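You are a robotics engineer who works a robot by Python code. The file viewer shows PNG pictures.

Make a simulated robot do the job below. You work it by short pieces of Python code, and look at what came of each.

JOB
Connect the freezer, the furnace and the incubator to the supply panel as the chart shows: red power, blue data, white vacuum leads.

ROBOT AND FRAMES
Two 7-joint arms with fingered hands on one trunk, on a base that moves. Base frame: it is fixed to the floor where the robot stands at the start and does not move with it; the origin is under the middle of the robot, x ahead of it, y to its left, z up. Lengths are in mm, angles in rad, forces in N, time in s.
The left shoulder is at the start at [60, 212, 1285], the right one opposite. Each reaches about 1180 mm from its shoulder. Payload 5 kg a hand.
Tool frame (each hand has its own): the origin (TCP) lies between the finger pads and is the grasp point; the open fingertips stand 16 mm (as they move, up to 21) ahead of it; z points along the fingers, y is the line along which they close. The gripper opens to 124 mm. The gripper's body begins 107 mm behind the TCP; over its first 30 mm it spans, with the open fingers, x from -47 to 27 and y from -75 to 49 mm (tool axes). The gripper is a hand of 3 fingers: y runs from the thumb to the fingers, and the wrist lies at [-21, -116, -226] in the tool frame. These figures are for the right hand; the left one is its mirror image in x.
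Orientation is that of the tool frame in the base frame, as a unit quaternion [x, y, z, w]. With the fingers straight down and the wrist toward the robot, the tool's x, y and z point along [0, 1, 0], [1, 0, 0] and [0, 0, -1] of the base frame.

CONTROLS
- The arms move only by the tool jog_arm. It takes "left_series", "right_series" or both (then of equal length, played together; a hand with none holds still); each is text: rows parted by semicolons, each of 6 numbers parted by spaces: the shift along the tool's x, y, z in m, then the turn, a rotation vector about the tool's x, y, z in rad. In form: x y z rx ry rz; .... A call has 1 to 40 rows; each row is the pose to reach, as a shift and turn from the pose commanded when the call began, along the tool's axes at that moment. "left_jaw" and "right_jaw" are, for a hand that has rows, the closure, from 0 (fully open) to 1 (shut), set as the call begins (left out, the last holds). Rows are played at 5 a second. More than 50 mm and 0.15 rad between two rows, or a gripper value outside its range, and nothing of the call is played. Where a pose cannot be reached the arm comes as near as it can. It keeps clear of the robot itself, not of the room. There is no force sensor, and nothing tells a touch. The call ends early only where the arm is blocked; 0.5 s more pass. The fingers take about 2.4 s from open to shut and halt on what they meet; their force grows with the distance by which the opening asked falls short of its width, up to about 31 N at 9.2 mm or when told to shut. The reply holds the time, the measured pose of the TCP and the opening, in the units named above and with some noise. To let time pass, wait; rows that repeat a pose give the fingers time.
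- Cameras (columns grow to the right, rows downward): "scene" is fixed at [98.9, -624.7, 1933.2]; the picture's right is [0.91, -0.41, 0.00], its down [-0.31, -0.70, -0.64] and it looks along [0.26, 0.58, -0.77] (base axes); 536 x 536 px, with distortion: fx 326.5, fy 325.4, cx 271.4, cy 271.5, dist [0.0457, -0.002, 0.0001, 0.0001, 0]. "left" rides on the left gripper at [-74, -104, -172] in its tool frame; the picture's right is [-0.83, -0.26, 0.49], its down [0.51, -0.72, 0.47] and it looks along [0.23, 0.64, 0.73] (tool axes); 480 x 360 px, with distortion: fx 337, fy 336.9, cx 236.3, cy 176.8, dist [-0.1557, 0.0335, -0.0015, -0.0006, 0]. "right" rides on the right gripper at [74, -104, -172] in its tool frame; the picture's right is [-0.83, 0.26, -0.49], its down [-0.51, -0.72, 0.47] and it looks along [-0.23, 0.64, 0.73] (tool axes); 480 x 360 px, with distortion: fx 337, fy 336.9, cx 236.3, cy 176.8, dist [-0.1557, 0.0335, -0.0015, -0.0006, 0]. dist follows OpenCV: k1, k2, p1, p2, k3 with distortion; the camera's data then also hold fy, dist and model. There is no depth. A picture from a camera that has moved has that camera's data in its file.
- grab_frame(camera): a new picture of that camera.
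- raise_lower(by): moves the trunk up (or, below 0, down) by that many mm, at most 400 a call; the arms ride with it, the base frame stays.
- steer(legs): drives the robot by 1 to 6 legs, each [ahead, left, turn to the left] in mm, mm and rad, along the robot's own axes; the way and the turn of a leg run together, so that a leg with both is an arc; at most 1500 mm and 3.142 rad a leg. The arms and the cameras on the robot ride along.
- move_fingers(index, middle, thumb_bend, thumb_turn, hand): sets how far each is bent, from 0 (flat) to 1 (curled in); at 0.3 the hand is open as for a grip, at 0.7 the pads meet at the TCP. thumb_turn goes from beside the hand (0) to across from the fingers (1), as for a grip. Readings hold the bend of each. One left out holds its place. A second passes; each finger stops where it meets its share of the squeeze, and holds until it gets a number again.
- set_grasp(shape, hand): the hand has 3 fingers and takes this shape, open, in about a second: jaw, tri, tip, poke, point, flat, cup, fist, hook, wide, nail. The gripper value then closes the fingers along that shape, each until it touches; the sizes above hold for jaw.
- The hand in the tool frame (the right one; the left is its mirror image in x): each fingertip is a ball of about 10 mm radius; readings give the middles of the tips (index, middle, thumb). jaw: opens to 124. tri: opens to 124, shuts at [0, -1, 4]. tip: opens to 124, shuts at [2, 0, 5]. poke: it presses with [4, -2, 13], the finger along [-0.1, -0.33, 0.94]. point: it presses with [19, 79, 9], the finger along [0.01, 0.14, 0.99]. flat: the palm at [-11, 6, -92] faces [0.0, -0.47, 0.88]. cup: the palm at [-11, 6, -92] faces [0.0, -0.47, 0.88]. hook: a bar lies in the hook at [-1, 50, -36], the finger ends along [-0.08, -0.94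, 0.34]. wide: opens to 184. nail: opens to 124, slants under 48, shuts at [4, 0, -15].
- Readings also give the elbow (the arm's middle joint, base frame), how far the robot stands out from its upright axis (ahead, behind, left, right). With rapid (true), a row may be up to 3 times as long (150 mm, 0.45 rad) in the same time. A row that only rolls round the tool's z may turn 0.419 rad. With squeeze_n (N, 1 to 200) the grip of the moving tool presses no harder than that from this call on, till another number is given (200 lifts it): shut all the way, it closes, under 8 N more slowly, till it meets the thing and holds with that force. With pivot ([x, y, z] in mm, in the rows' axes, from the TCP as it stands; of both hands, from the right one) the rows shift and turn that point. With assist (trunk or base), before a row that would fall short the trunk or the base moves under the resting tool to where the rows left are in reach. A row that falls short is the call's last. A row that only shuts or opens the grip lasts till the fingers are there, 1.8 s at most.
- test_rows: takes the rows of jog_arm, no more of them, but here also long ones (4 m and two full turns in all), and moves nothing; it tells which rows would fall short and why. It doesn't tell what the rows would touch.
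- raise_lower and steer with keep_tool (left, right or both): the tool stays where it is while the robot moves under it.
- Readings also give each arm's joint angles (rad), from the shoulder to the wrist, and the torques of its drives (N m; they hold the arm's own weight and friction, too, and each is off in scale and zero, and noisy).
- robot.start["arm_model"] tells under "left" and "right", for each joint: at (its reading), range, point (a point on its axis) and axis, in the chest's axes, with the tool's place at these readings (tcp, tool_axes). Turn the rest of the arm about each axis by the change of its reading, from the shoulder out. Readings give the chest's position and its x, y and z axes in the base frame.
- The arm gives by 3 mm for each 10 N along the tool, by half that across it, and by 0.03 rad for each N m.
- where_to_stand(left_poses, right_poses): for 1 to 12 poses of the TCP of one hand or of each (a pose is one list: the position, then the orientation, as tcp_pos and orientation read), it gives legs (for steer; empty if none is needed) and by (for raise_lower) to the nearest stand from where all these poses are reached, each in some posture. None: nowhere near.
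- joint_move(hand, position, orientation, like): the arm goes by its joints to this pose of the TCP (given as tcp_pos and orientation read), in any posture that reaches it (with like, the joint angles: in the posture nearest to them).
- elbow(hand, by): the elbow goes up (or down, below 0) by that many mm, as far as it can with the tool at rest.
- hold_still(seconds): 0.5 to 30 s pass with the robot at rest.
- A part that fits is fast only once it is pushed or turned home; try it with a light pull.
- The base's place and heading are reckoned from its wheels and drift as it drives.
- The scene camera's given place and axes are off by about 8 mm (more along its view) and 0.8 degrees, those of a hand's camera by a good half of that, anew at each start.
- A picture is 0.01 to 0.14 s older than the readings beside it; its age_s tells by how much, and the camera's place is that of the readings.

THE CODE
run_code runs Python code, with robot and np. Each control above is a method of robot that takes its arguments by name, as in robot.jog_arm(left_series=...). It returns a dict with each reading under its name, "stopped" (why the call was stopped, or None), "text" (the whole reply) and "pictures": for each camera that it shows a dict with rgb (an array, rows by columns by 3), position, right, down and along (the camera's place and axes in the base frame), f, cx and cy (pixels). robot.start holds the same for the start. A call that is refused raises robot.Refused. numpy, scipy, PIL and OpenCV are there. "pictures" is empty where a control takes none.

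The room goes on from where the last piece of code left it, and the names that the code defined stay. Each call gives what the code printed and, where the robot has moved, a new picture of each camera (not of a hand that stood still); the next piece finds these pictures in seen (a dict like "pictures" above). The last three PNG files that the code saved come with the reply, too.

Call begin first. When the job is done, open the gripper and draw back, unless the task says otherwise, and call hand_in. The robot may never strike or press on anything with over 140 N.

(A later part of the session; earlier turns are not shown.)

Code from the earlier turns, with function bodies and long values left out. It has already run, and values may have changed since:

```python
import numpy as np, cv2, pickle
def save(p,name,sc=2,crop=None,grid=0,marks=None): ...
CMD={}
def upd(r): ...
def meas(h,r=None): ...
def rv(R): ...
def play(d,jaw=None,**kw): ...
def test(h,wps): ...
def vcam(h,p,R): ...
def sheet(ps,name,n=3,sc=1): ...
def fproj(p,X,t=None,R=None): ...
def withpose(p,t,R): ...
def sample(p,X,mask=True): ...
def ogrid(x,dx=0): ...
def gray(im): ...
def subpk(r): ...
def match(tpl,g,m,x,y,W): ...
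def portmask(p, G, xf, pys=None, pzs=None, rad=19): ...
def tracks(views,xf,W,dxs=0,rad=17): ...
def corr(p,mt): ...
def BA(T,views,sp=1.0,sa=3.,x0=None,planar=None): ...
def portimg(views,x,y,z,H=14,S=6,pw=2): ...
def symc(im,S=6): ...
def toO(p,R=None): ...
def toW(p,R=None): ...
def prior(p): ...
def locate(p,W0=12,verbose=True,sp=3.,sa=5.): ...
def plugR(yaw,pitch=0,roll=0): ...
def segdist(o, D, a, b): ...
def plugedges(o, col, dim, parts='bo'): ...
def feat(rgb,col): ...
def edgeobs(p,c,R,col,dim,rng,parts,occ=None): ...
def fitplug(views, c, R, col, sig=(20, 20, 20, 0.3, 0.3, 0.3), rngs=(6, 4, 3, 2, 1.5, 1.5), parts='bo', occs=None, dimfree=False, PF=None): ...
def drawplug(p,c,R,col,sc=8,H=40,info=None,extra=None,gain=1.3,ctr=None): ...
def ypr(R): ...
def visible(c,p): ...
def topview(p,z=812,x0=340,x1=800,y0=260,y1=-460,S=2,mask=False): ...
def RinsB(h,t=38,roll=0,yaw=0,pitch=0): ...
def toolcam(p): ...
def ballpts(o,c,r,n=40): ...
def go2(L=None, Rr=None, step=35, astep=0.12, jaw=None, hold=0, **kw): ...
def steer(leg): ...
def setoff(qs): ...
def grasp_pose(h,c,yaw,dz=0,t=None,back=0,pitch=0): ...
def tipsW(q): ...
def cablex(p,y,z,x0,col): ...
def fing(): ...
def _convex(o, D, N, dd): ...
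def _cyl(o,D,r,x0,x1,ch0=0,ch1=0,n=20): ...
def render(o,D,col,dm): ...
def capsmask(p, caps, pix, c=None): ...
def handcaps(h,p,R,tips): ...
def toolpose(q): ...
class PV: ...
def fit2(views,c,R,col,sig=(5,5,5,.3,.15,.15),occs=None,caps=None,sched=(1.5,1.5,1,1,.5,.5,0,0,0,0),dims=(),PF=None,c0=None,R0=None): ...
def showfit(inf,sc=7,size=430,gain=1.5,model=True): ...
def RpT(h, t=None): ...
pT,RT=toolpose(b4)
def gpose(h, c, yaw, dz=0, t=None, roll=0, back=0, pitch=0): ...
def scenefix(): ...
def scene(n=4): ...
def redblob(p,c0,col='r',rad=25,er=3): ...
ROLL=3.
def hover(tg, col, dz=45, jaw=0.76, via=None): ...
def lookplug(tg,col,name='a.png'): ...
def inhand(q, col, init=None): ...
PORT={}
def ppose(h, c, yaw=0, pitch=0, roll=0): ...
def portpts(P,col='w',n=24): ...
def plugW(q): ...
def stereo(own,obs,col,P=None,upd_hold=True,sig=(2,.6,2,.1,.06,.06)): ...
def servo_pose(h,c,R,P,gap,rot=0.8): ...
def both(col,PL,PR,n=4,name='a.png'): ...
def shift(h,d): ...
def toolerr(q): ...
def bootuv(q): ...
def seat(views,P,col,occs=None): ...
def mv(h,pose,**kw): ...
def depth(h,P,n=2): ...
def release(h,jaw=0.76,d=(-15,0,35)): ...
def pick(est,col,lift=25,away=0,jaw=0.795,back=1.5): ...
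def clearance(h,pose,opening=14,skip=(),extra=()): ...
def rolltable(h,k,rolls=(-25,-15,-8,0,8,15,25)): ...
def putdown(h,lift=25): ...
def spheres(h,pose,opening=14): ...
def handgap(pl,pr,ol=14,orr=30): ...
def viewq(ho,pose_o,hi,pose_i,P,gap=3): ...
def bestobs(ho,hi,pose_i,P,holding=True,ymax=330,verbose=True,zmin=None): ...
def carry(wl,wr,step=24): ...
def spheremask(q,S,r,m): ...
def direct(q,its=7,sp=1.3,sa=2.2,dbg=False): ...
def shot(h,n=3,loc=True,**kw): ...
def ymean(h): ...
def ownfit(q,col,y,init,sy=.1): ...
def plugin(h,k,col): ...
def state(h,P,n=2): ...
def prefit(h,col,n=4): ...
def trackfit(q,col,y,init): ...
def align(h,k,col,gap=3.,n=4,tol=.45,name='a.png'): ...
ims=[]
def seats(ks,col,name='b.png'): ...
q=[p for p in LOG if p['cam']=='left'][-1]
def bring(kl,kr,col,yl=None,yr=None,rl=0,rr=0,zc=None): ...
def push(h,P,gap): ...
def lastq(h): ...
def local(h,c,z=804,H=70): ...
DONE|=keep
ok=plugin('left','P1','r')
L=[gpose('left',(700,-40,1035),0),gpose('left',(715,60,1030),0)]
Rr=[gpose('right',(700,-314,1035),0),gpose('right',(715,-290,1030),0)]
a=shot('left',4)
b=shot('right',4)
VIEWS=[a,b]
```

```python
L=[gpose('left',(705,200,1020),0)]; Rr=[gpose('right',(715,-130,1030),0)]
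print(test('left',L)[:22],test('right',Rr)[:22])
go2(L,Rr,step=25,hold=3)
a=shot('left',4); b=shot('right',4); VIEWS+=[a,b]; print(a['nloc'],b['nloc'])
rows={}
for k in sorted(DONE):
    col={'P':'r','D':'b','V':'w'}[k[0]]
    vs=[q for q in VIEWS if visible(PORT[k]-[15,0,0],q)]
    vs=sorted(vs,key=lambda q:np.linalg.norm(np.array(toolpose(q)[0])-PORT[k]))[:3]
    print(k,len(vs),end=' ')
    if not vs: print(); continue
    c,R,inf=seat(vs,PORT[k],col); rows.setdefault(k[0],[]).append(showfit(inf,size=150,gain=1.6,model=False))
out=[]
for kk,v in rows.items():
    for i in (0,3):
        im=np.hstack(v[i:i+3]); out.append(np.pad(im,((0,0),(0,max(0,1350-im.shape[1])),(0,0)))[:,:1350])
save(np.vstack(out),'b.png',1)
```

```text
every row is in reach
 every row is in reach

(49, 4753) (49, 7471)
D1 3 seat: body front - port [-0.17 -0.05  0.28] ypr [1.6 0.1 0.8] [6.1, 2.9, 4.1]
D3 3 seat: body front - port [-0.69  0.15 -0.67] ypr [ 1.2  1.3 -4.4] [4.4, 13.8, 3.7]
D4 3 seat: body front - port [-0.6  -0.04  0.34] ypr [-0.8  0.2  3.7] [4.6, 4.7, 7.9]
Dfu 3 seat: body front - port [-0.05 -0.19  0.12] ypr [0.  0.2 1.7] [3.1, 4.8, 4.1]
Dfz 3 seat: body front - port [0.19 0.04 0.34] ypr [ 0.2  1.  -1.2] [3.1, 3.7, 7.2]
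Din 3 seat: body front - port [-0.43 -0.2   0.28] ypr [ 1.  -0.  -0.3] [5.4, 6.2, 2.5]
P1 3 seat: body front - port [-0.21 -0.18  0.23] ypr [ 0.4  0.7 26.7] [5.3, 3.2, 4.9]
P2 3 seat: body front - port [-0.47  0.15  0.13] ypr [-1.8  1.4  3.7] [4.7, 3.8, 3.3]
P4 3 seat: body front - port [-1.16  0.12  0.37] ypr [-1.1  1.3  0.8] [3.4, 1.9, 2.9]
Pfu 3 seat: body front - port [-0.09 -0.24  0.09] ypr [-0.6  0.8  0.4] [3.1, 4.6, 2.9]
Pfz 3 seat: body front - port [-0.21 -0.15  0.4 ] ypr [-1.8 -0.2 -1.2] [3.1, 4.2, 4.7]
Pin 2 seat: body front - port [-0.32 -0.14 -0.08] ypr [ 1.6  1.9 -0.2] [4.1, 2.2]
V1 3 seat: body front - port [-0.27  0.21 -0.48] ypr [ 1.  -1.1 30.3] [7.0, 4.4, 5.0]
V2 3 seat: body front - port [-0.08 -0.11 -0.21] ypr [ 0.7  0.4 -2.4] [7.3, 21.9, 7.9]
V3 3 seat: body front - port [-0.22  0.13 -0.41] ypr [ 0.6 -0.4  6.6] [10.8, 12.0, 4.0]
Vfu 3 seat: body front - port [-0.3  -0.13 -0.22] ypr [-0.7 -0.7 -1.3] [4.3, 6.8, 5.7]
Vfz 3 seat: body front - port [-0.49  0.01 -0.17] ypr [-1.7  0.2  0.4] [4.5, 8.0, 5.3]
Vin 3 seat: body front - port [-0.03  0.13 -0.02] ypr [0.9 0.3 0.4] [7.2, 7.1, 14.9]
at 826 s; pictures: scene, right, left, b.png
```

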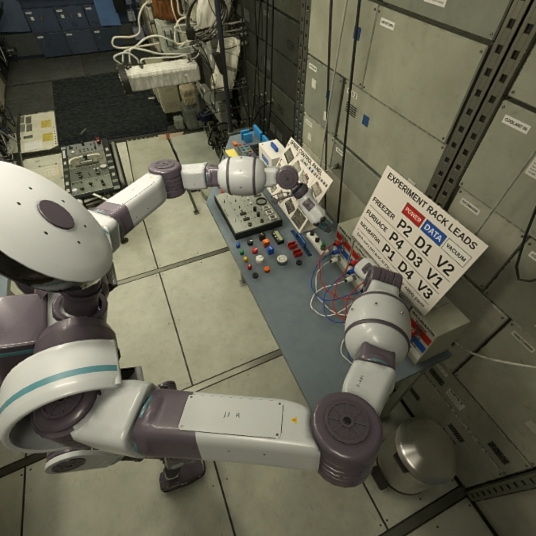

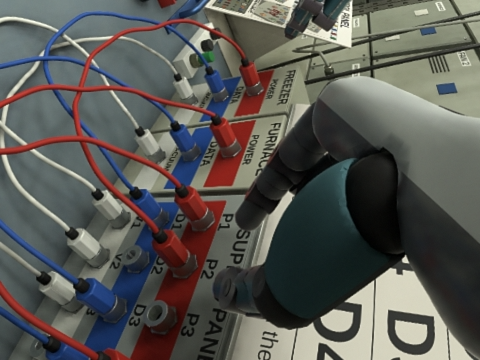

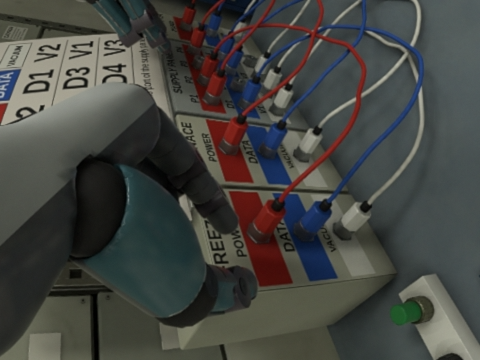

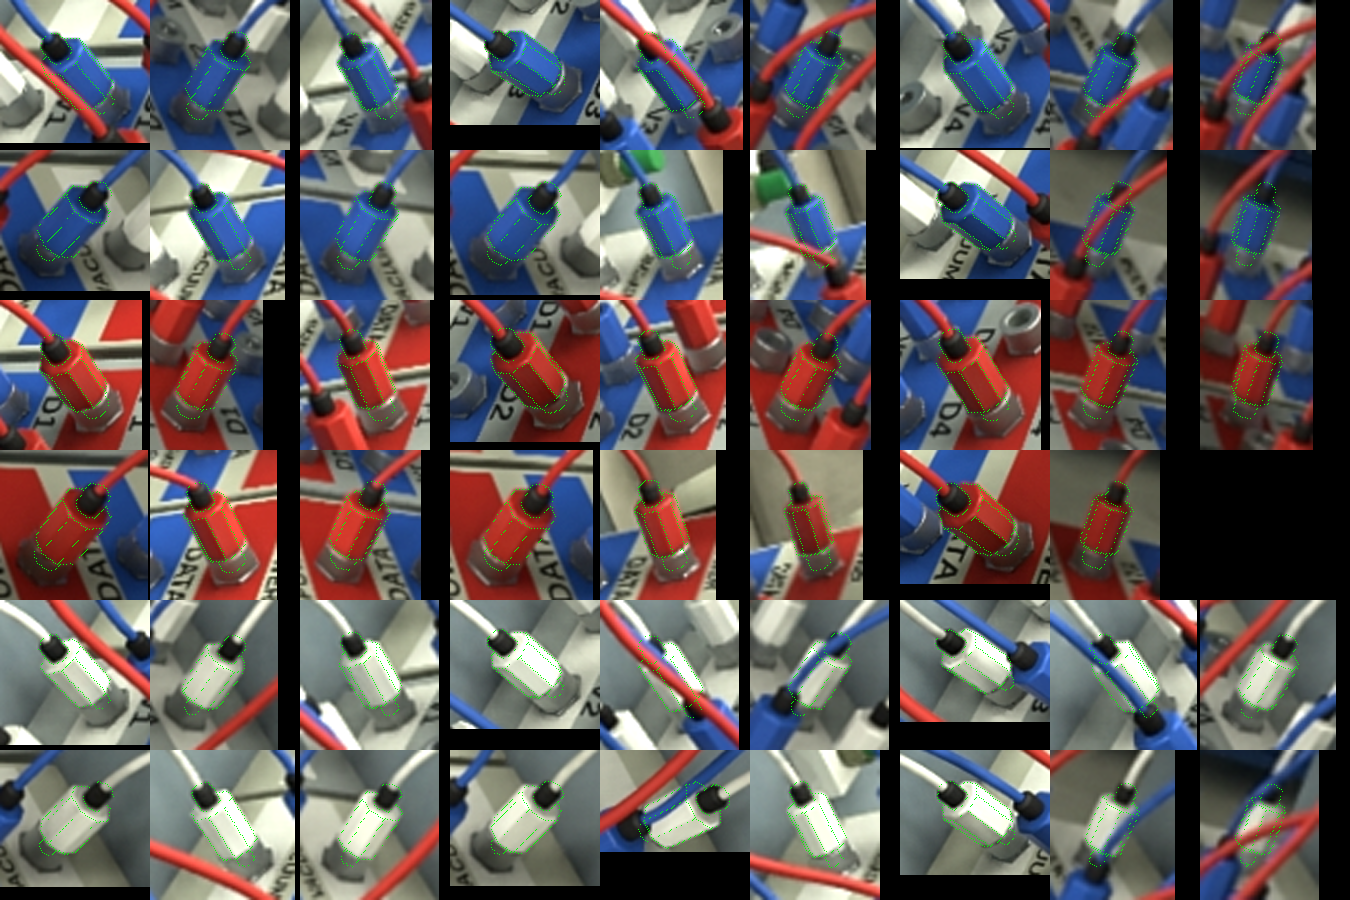

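```python
c4=PORT['P4']-[13.9,0,0]
Rr=[gpose('right',c4+[-15,0,70],0,roll=ROLL),gpose('right',c4+[-4,0,30],0,roll=ROLL)]
L=[gpose('left',(705,120,1030),0),gpose('left',(722,10,1005),0)]
print(test('left',L)[:22],test('right',Rr)[:22],[handgap(a,b,28,28) for a,b in zip(L,Rr)],[clearance('left',p,28) for p in L],clearance('right',gpose('right',c4,0,roll=ROLL,back=1.5),28,skip=('P4',)))
go2(L,Rr,step=22,hold=3,jaw=0.78)
q=shot('right',4); pT,RT=toolpose(q); e4=toO(pT)-CMD['right'][0]; print('tool-cmd',e4.round(1),q['nloc'])
seats(['P4','P2','D4','D3'],'r') if False else None
a=shot('left',4); ims=[]
for k in ('P4','P2','Pin'):
    vs=[v for v in (a,q) if visible(PORT[k]-[15,0,0],v)]; print(k,len(vs),end=' ')
    if vs: c,R,inf=seat(vs,PORT[k],'r'); ims.append(showfit(inf,size=300,gain=1.8,model=False))
save(np.hstack(ims),'b.png',1)
```

```text
Traceback (most recent call last):
  File "code124", line 4, in <module>
    print(test('left',L)[:22],test('right',Rr)[:22],[handgap(a,b,28,28) for a,b in zip(L,Rr)],[clearance('left',p,28) for p in L],clearance('right',gpose('right',c4,0,roll=ROLL,back=1.5),28,skip=('P4',)))
          ~~~~^^^^^^^^^^
TypeError: 'dict' object is not callable
at 826 s; pictures: none, as the robot has not moved
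```

```python
import linecache,re
import dis
print(type(test),type(play),type(rows),type(out))
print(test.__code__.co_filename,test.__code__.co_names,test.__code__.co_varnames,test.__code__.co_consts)
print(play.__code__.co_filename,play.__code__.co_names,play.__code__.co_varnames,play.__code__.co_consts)
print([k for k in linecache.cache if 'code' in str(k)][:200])
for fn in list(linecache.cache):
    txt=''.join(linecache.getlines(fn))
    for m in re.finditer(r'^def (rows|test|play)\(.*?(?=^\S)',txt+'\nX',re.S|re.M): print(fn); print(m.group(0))
users=[n for n,f in globals().items() if hasattr(f,'__code__') and 'rows' in (f.__code__.co_names+tuple(x for c in f.__code__.co_consts if hasattr(c,'co_names') for x in c.co_names))]
print('users',users)
dis.dis(test)
```

```text
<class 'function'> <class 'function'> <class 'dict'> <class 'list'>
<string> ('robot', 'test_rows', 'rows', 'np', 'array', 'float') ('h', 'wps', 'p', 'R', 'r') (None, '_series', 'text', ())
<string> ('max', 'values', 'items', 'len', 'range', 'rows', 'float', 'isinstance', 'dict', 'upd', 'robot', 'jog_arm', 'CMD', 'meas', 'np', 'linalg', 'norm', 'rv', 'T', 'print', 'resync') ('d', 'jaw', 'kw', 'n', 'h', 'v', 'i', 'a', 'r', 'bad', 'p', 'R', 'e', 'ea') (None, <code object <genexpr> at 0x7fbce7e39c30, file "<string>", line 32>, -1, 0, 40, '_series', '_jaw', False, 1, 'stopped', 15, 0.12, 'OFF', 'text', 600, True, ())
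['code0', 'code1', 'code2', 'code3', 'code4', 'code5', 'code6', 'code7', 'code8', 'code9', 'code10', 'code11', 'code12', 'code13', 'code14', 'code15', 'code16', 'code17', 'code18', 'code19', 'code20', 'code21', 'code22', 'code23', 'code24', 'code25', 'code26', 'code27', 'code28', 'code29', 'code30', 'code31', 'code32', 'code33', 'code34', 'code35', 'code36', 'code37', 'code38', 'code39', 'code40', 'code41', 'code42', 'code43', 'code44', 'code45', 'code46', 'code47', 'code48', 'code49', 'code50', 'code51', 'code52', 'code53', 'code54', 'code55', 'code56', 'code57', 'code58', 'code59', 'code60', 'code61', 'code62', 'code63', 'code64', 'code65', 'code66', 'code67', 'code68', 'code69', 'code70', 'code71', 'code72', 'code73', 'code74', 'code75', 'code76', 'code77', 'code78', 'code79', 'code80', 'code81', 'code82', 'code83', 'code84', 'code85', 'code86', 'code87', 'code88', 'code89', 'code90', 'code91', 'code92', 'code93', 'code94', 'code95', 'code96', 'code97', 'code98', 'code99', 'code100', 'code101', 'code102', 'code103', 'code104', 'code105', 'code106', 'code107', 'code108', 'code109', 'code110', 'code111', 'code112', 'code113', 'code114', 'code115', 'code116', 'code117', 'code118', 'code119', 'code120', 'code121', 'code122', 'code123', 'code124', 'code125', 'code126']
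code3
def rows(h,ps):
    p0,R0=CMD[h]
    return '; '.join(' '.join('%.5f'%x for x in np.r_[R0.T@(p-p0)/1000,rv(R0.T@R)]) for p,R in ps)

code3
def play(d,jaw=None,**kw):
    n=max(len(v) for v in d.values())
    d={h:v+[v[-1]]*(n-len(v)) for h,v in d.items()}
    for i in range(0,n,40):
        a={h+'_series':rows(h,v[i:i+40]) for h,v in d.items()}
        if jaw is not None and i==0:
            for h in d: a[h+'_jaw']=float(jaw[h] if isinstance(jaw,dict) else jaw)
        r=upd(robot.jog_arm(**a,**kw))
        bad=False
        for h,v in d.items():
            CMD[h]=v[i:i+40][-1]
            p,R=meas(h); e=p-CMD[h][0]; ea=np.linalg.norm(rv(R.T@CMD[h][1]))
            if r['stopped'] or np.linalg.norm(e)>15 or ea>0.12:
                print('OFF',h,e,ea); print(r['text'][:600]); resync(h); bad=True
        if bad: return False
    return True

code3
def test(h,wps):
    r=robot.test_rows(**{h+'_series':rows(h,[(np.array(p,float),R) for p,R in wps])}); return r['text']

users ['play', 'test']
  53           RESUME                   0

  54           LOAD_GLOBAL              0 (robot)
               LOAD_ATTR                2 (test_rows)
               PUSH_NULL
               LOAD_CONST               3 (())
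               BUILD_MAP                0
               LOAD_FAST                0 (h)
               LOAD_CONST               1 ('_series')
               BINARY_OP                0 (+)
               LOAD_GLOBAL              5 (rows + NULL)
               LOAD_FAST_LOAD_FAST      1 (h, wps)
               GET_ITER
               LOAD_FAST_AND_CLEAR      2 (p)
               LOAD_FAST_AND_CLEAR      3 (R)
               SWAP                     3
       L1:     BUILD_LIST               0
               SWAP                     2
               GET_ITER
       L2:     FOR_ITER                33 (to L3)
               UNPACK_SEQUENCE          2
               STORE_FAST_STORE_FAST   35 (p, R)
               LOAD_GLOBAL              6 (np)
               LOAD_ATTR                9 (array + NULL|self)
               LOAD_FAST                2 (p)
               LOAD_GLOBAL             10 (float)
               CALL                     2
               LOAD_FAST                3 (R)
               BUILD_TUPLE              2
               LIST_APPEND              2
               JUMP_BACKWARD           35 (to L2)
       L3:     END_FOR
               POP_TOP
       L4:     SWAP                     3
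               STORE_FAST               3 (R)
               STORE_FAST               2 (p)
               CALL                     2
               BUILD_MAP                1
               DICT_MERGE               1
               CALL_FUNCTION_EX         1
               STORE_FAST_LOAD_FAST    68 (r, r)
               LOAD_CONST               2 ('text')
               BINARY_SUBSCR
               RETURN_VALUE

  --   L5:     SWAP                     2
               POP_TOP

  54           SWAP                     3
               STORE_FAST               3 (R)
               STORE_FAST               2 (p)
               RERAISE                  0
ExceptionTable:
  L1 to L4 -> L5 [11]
at 826 s; pictures: none, as the robot has not moved
```

```python
def rows(h,ps):
    p0,R0=CMD[h]
    return '; '.join(' '.join('%.5f'%x for x in np.r_[R0.T@(p-p0)/1000,rv(R0.T@R)]) for p,R in ps)
c4=PORT['P4']-[13.9,0,0]
Rr=[gpose('right',c4+[-15,0,70],0,roll=ROLL),gpose('right',c4+[-4,0,30],0,roll=ROLL)]
L=[gpose('left',(705,120,1030),0),gpose('left',(722,10,1005),0)]
tl,tr=test('left',L),test('right',Rr); print(tl,tr)
print([handgap(a,b,28,28) for a,b in zip(L,Rr)],[clearance('left',p,28) for p in L],clearance('right',gpose('right',c4,0,roll=ROLL,back=1.5),28,skip=('P4',)))
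if tl.startswith('every') and tr.startswith('every'):
    go2(L,Rr,step=22,hold=3,jaw=0.78)
    q=shot('right',4); pT,RT=toolpose(q); e4=toO(pT)-CMD['right'][0]; print('tool-cmd',e4.round(1),q['nloc'])
    a=shot('left',4); ims=[]
    for k in ('P4','P2','Pin'):
        vs=[v for v in (a,q) if visible(PORT[k]-[15,0,0],v)]; print(k,len(vs),end=' ')
        if vs: c,R,inf=seat(vs,PORT[k],'r'); ims.append(showfit(inf,size=300,gain=1.8,model=False))
    save(np.hstack(ims),'b.png',1)
```

```text
every row is in reach
left fingertips at the last pose, as now bent (base frame): [[722.0, -13.0, 1005.0], [695.0, 14.0, 1062.0], [723.0, 34.0, 1007.0]] every row is in reach
right fingertips at the last pose, as now bent (base frame): [[735.0, -192.0, 987.0], [707.0, -223.0, 1042.0], [735.0, -242.0, 986.0]]
[np.float64(218.0), np.float64(109.0)] [(np.float64(50.3), 'face'), (np.float64(29.9), 'Pfu')] (np.float64(12.1), 'P3')
tool-cmd [ 0.3 -0.6  1.1] (34, 7358)
P4 1 seat: body front - port [-1.29 -0.68 -0.14] ypr [-3.4 -0.   2.4] [2.0]
P2 2 seat: body front - port [-0.36 -0.33  0.46] ypr [-3.   2.   3.5] [3.4, 4.1]
Pin 1 seat: body front - port [-0.08  0.16 -0.03] ypr [0.1 1.9 9.8] [2.4]
at 830 s; pictures: scene, right, left, b.png
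```

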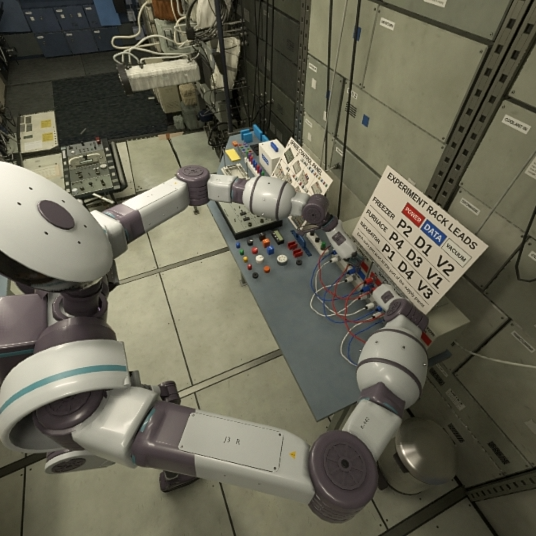

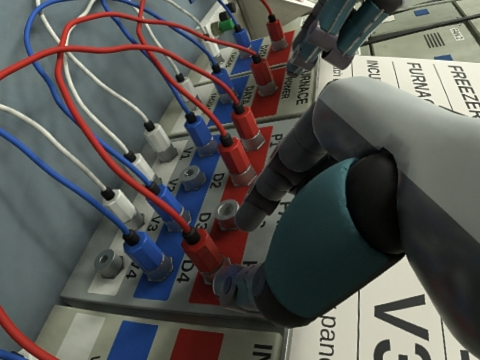

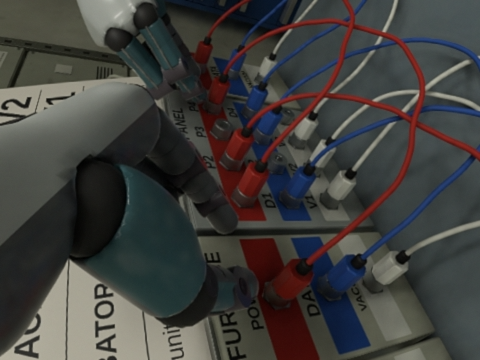

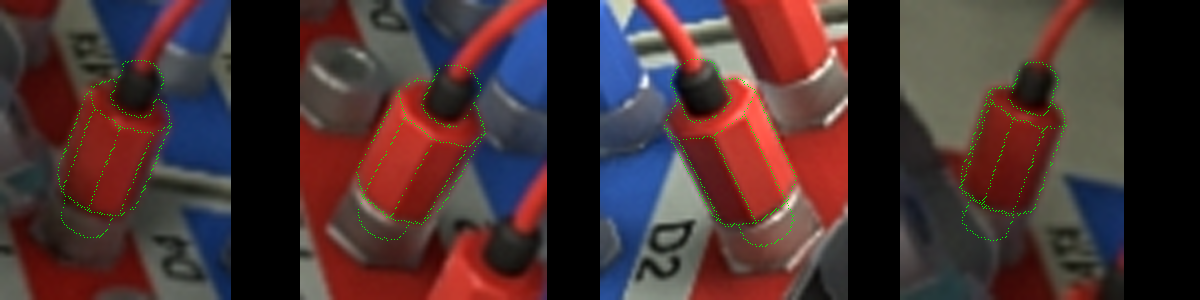

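```python
g=lambda dz,dx=0:gpose('right',c4-e4*0.8+[dx,0,0],0,dz,roll=ROLL,back=1.0)
go2(None,[g(12)],step=8,hold=1); go2(None,[g(-0.5)],step=5,hold=3)
e=meas('right')[0]-CMD['right'][0]; print('err',e.round(1))
mv('right',CMD['right'],jaw=1.0,hold=6); fing()
def rep(tag):
    q=shot('right',3); pT,RT=toolpose(q); print(tag,'tool W',pT.round(2),'err',(toO(pT)-CMD['right'][0]).round(1),'boot',bootuv(q).round(1),'tq',q['rd']['right_joint torques'][:4],'open',q['rd']['right_opening']); return q
q=rep('closed')
if 8<q['rd']['right_opening']<18:
    mv('right',shift('right',(3,0,0)),step=2.5,hold=2); rep('+3')
    mv('right',shift('right',(3,0,0)),step=2.5,hold=2); rep('+6')
    mv('right',shift('right',(-3.5,0,0)),step=2.5,hold=2); rep('+2.5')
mv('right',CMD['right'],jaw=0.76,hold=4); mv('right',shift('right',(-3,0,22)),step=8,hold=1); mv('right',shift('right',(-14,0,22)),step=10,hold=3)
q=shot('right',4); a=shot('left',4); ims=[]
for k in ('P4','P2'):
    vs=[v for v in (a,q) if visible(PORT[k]-[15,0,0],v)]; print(k,len(vs),end=' ')
    if vs: c,R,inf=seat(vs,PORT[k],'r'); ims.append(showfit(inf,size=300,gain=1.8,model=False))
save(np.hstack(ims),'b.png',1)
```

```text
err [-0.9 -1.1 -0.7]
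left open 26.1 [-2.2, 24.2, 5.0] [0.2, -24.5, 3.9] [0.6, 0.93, 0.62, 1.0]
right open 12.7 [3.0, 15.2, 5.1] [-1.9, -17.6, 2.6] [0.66, 1.0, 0.65, 1.0]
closed tool W [ 735.23 -216.89  958.85] err [ 0.3 -1.9 -0. ] boot [232.3 236.9] tq [46.64, 1.94, 17.53, 2.04] open 12.7
+3 tool W [ 736.11 -216.19  958.97] err [-1.8 -1.2  0.1] boot [231.8 235.4] tq [47.93, 5.2, 18.06, -0.29] open 13.0
+6 tool W [ 737.56 -215.47  959.3 ] err [-3.4 -0.5  0.4] boot [231.2 234.4] tq [49.55, 5.58, 18.47, -2.24] open 13.1
+2.5 tool W [ 737.05 -215.6   959.29] err [-0.4 -0.7  0.4] boot [231.4 234.6] tq [46.21, 4.48, 17.1, -0.54] open 13.0
P4 1 seat: body front - port [-0.72 -0.3  -0.32] ypr [-2.1  0.4  2.9] [2.3]
P2 2 seat: body front - port [-0.52 -0.11  0.33] ypr [-2.6  1.7  3.3] [3.5, 3.8]
at 842 s; pictures: scene, right, b.png
```

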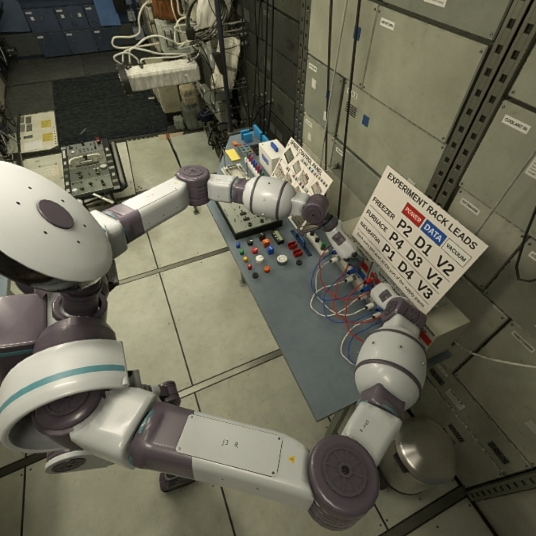

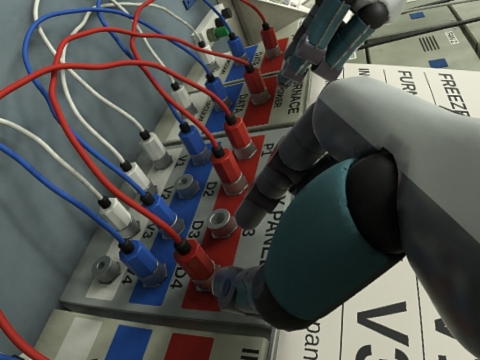

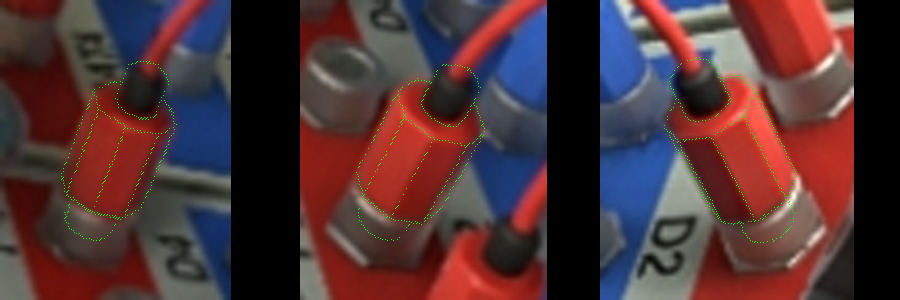

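```python
L=[gpose('left',(715,60,1030),0)]; Rr=[gpose('right',(705,-230,1035),0),gpose('right',(715,-290,1030),0)]
go2(L,Rr,step=20,hold=3)
def survey(keys):
    vv=[shot('left',5),shot('right',5)]; res={}
    for k in keys:
        col={'P':'r','D':'b','V':'w'}[k[0]]
        vs=[q for q in vv if visible(PORT[k]-[15,0,0],q)]
        if vs: print(k,len(vs),end=' '); seat(vs,PORT[k],col)
    return vv
ks=['P1','P2','P4','Pfu','Pin','D1','D4','Dfu']
v0=survey(ks)
upd(robot.hold_still(seconds=20)); print('after 20 s')
v1=survey(ks)
```

```text
P1 2 seat: body front - port [-0.16 -0.33  0.33] ypr [ 0.1  1.1 26.5] [3.3, 4.6]
P2 2 seat: body front - port [-0.62 -0.29  0.2 ] ypr [-2.6  1.7  2.9] [3.7, 4.0]
P4 2 seat: body front - port [-0.41  0.11  0.14] ypr [-0.9  2.   0.5] [2.4, 3.7]
Pfu 2 seat: body front - port [-0.2  -0.11  0.02] ypr [-0.7  0.2 -0.1] [3.7, 5.2]
Pin 2 seat: body front - port [-0.26 -0.15 -0.05] ypr [ 1.5  2.1 -0.4] [2.5, 4.2]
D1 2 seat: body front - port [-0.26 -0.38  0.07] ypr [ 0.5 -0.4  0.8] [3.4, 4.2]
D4 2 seat: body front - port [-0.68 -0.01  0.07] ypr [-0.7 -0.5  3.5] [5.1, 4.9]
Dfu 2 seat: body front - port [0.08 0.04 0.35] ypr [0.2 0.7 3.4] [3.5, 11.0]
after 20 s
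P1 2 seat: body front - port [-0.25 -0.45  0.3 ] ypr [-0.3  0.8 26.3] [3.2, 4.7]
P2 2 seat: body front - port [-0.61 -0.29  0.22] ypr [-2.6  1.7  3.1] [3.3, 3.8]
P4 2 seat: body front - port [-0.37  0.12  0.16] ypr [-0.9  2.1  0.6] [2.3, 3.7]
Pfu 2 seat: body front - port [-0.11 -0.13  0.1 ] ypr [-0.7  0.5  0.5] [3.3, 4.8]
Pin 2 seat: body front - port [-0.3  -0.18 -0.03] ypr [ 1.5  2.1 -0.5] [2.4, 4.3]
D1 2 seat: body front - port [-0.27 -0.37  0.04] ypr [ 0.6 -0.3  0.5] [3.1, 4.0]
D4 2 seat: body front - port [-0.64  0.03  0.08] ypr [-0.6 -0.4  3.5] [4.9, 4.9]
Dfu 2 seat: body front - port [ 0.14 -0.07  0.21] ypr [0.1 0.4 2.8] [3.1, 10.9]
at 865 s; pictures: scene, right, left
```

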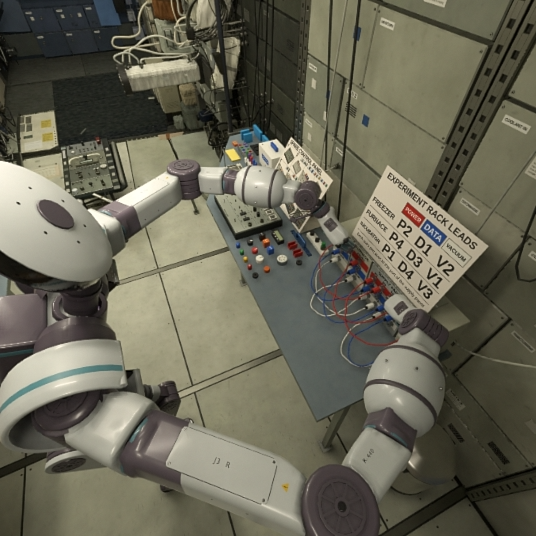

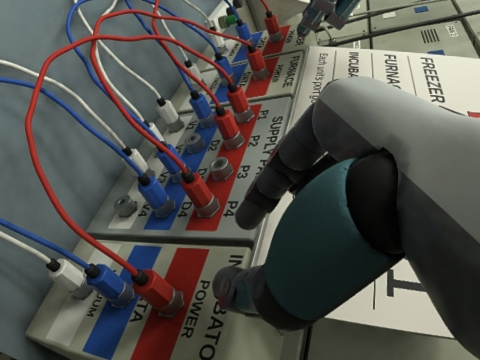

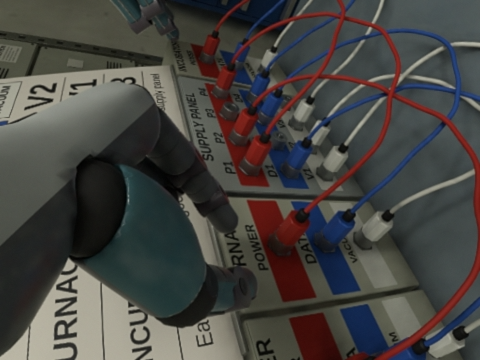

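```python
L=[gpose('left',(640,90,1060),0),gpose('left',(520,170,1080),0)]; Rr=[gpose('right',(640,-290,1060),0),gpose('right',(520,-340,1080),0)]
tl,tr=test('left',L),test('right',Rr); print(tl[:22],tr[:22])
go2(L,Rr,step=25,hold=2)
go2([L[-1]],[Rr[-1]],jaw=0.0,hold=8); fing()
a=shot('left',4,loc=False); b=shot('right',4,loc=False)
ra=cv2.resize(np.ascontiguousarray(np.rot90(a['rgb'],-1)),None,fx=2,fy=2,interpolation=cv2.INTER_CUBIC); rb=cv2.resize(np.ascontiguousarray(np.rot90(b['rgb'],1)),None,fx=2,fy=2,interpolation=cv2.INTER_CUBIC)
save(np.hstack([ra,rb]),'a.png',1)
s0=robot.start['pictures']['scene']['rgb']; s1=robot.grab_frame(camera='scene')['pictures']['scene']['rgb']
cr=lambda s:cv2.resize(np.ascontiguousarray(s[110:430,200:490]),None,fx=2.8,fy=2.8,interpolation=cv2.INTER_CUBIC)
save(np.hstack([cr(s0),cr(s1)]),'b.png',1)
```

```text
every row is in reach
 every row is in reach

left open 111.9 [-0.8, 70.5, 3.2] [-0.1, -71.3, 2.4] [0.31, 0.93, 0.33, 0.97]
right open 123.7 [-0.3, 70.6, 3.7] [-0.8, -72.1, 2.1] [0.3, 0.93, 0.3, 0.97]
at 876 s; pictures: scene, right, left, a.png, b.png
```

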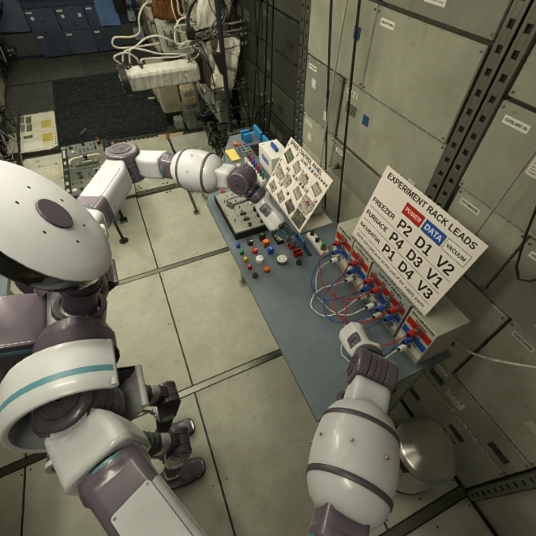

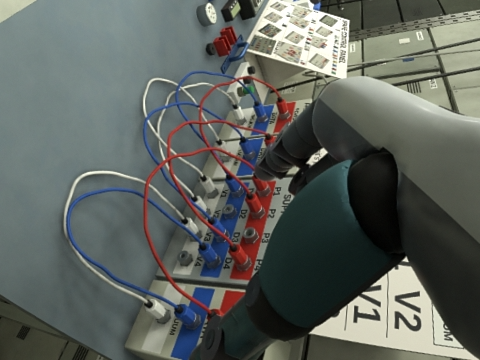

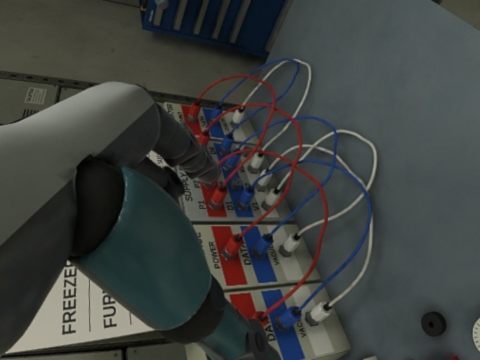

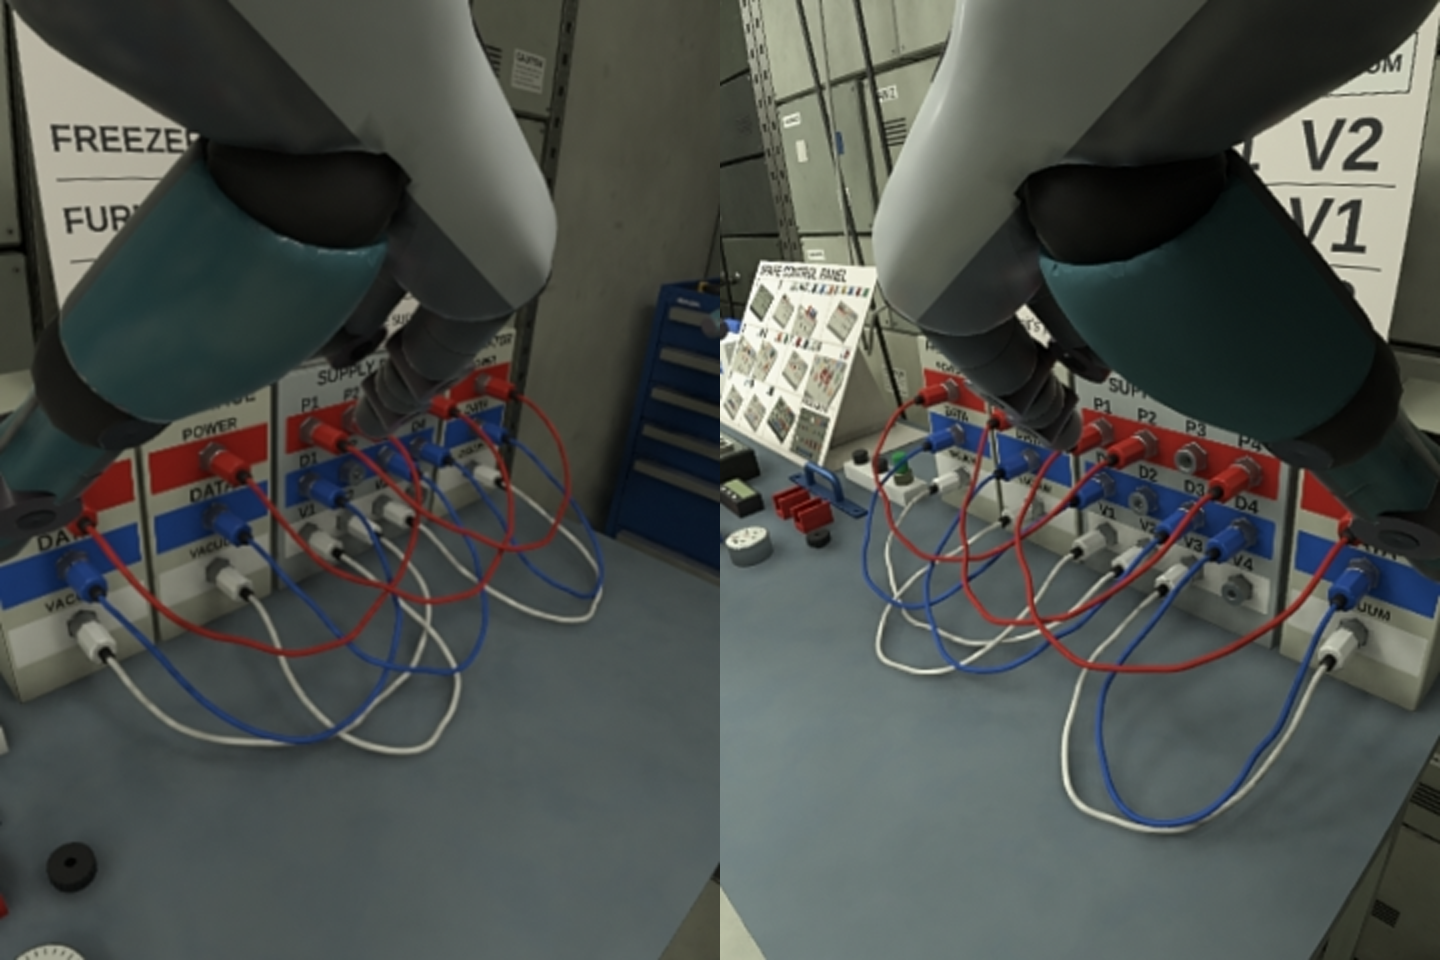

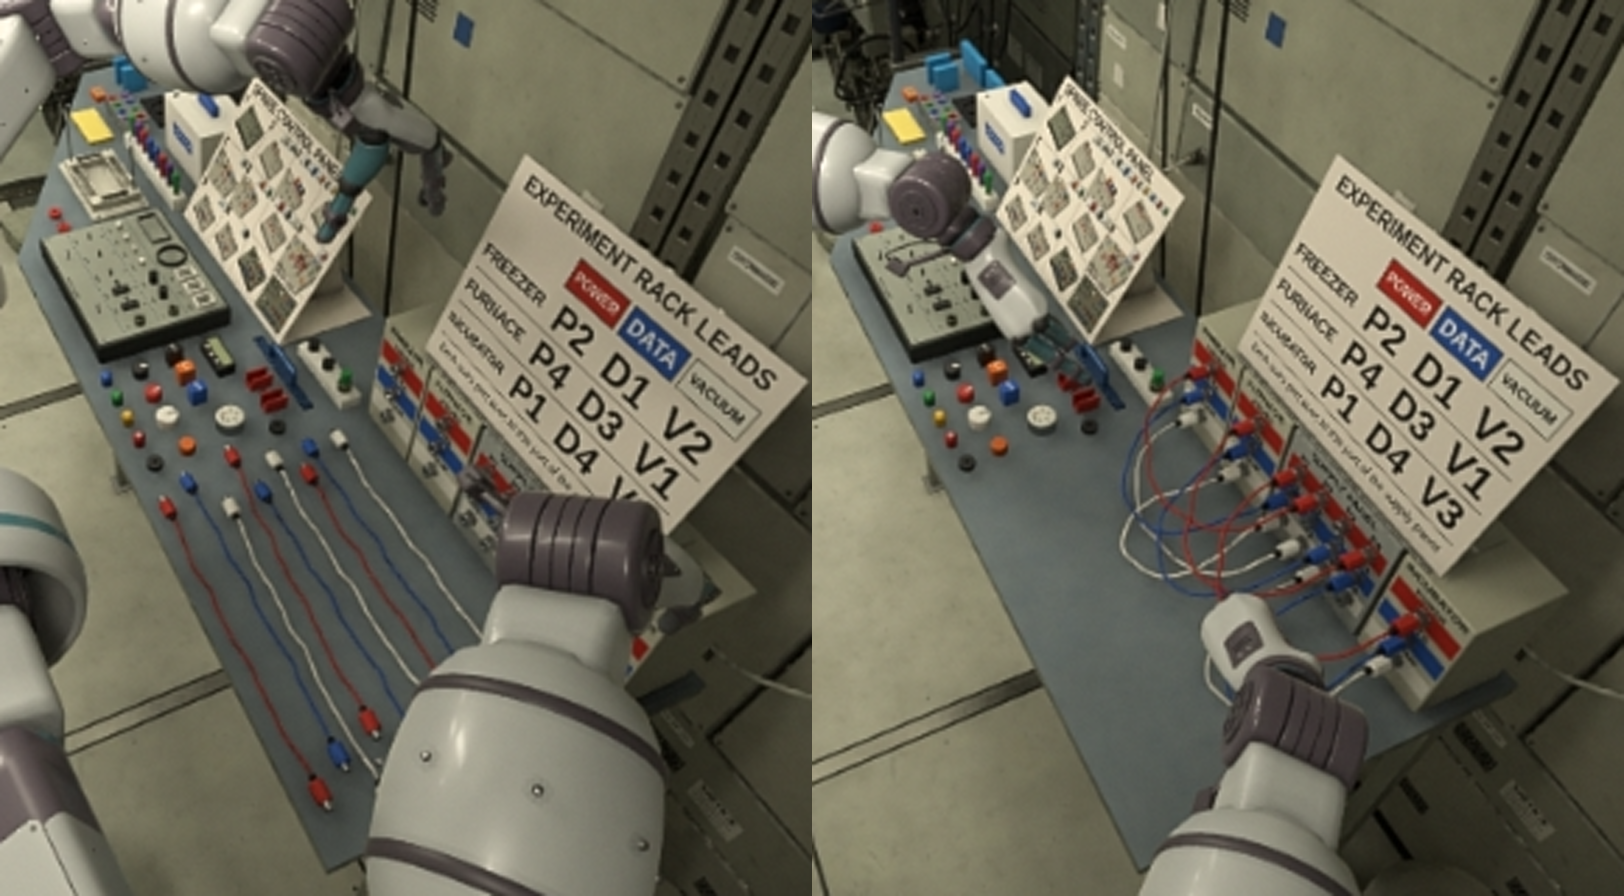

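```python
L=[gpose('left',(450,200,1130),0)]; Rr=[gpose('right',(450,-400,1130),0)]
tl,tr=test('left',L),test('right',Rr); print(tl[:22],tr[:22])
if tl.startswith('every') and tr.startswith('every'): go2(L,Rr,step=25,hold=3)
r=robot.hold_still(seconds=2); upd(r); print(r['left_tcp_pos'],r['right_tcp_pos'],r['left_opening'],r['right_opening'],r['stopped'])
s1=robot.grab_frame(camera='scene')['pictures']['scene']['rgb']; save(cr(s1),'b.png',1)
```

```text
every row is in reach
 every row is in reach

[447.0, 200.7, 1136.0] [445.5, -398.4, 1133.2] 111.9 123.7 None
at 882 s; pictures: scene, right, left, b.png
```

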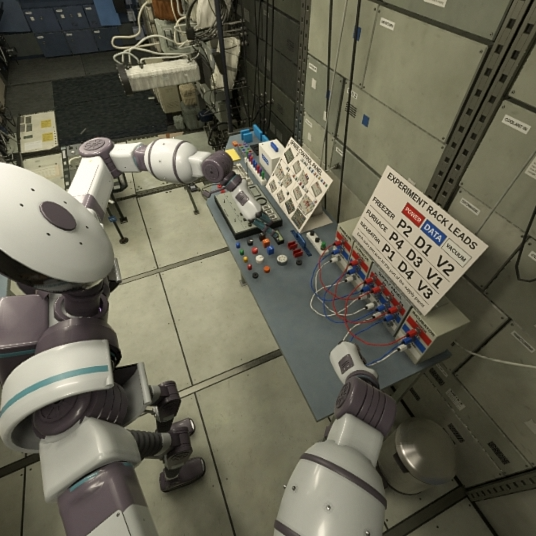

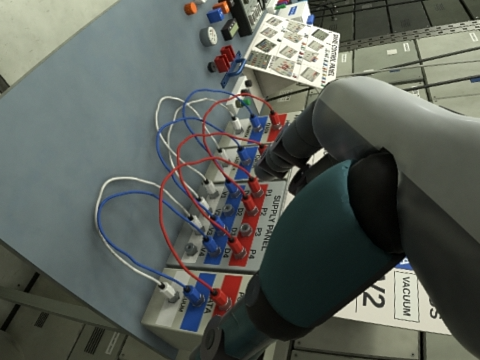

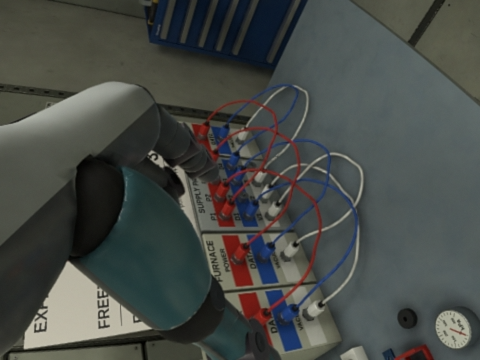

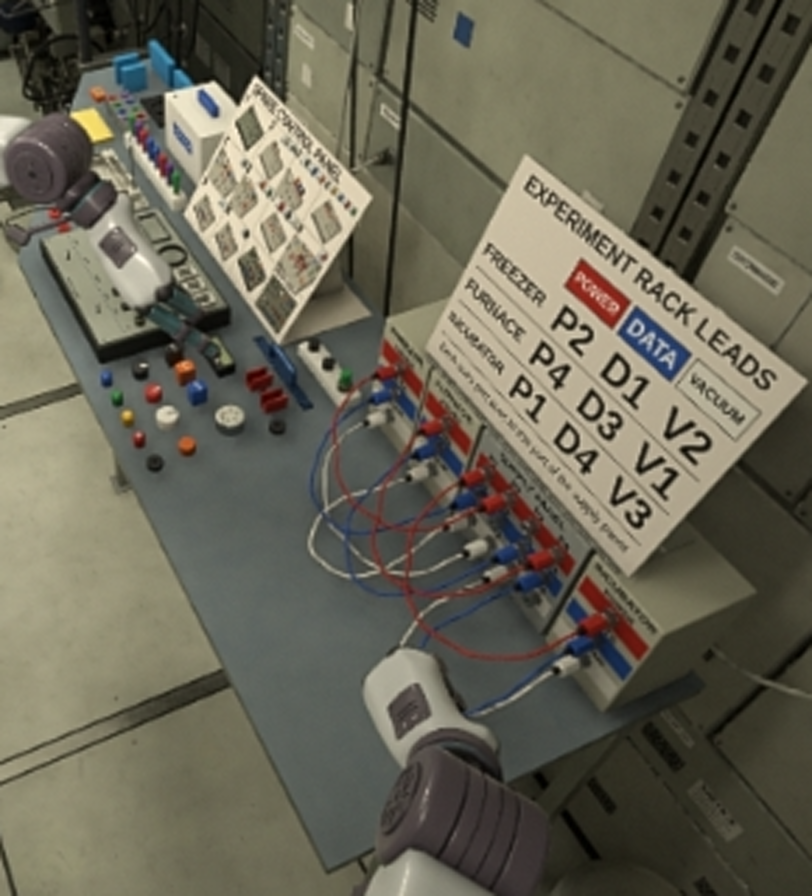

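Request:
hand_in()

```text
Handed in.
```

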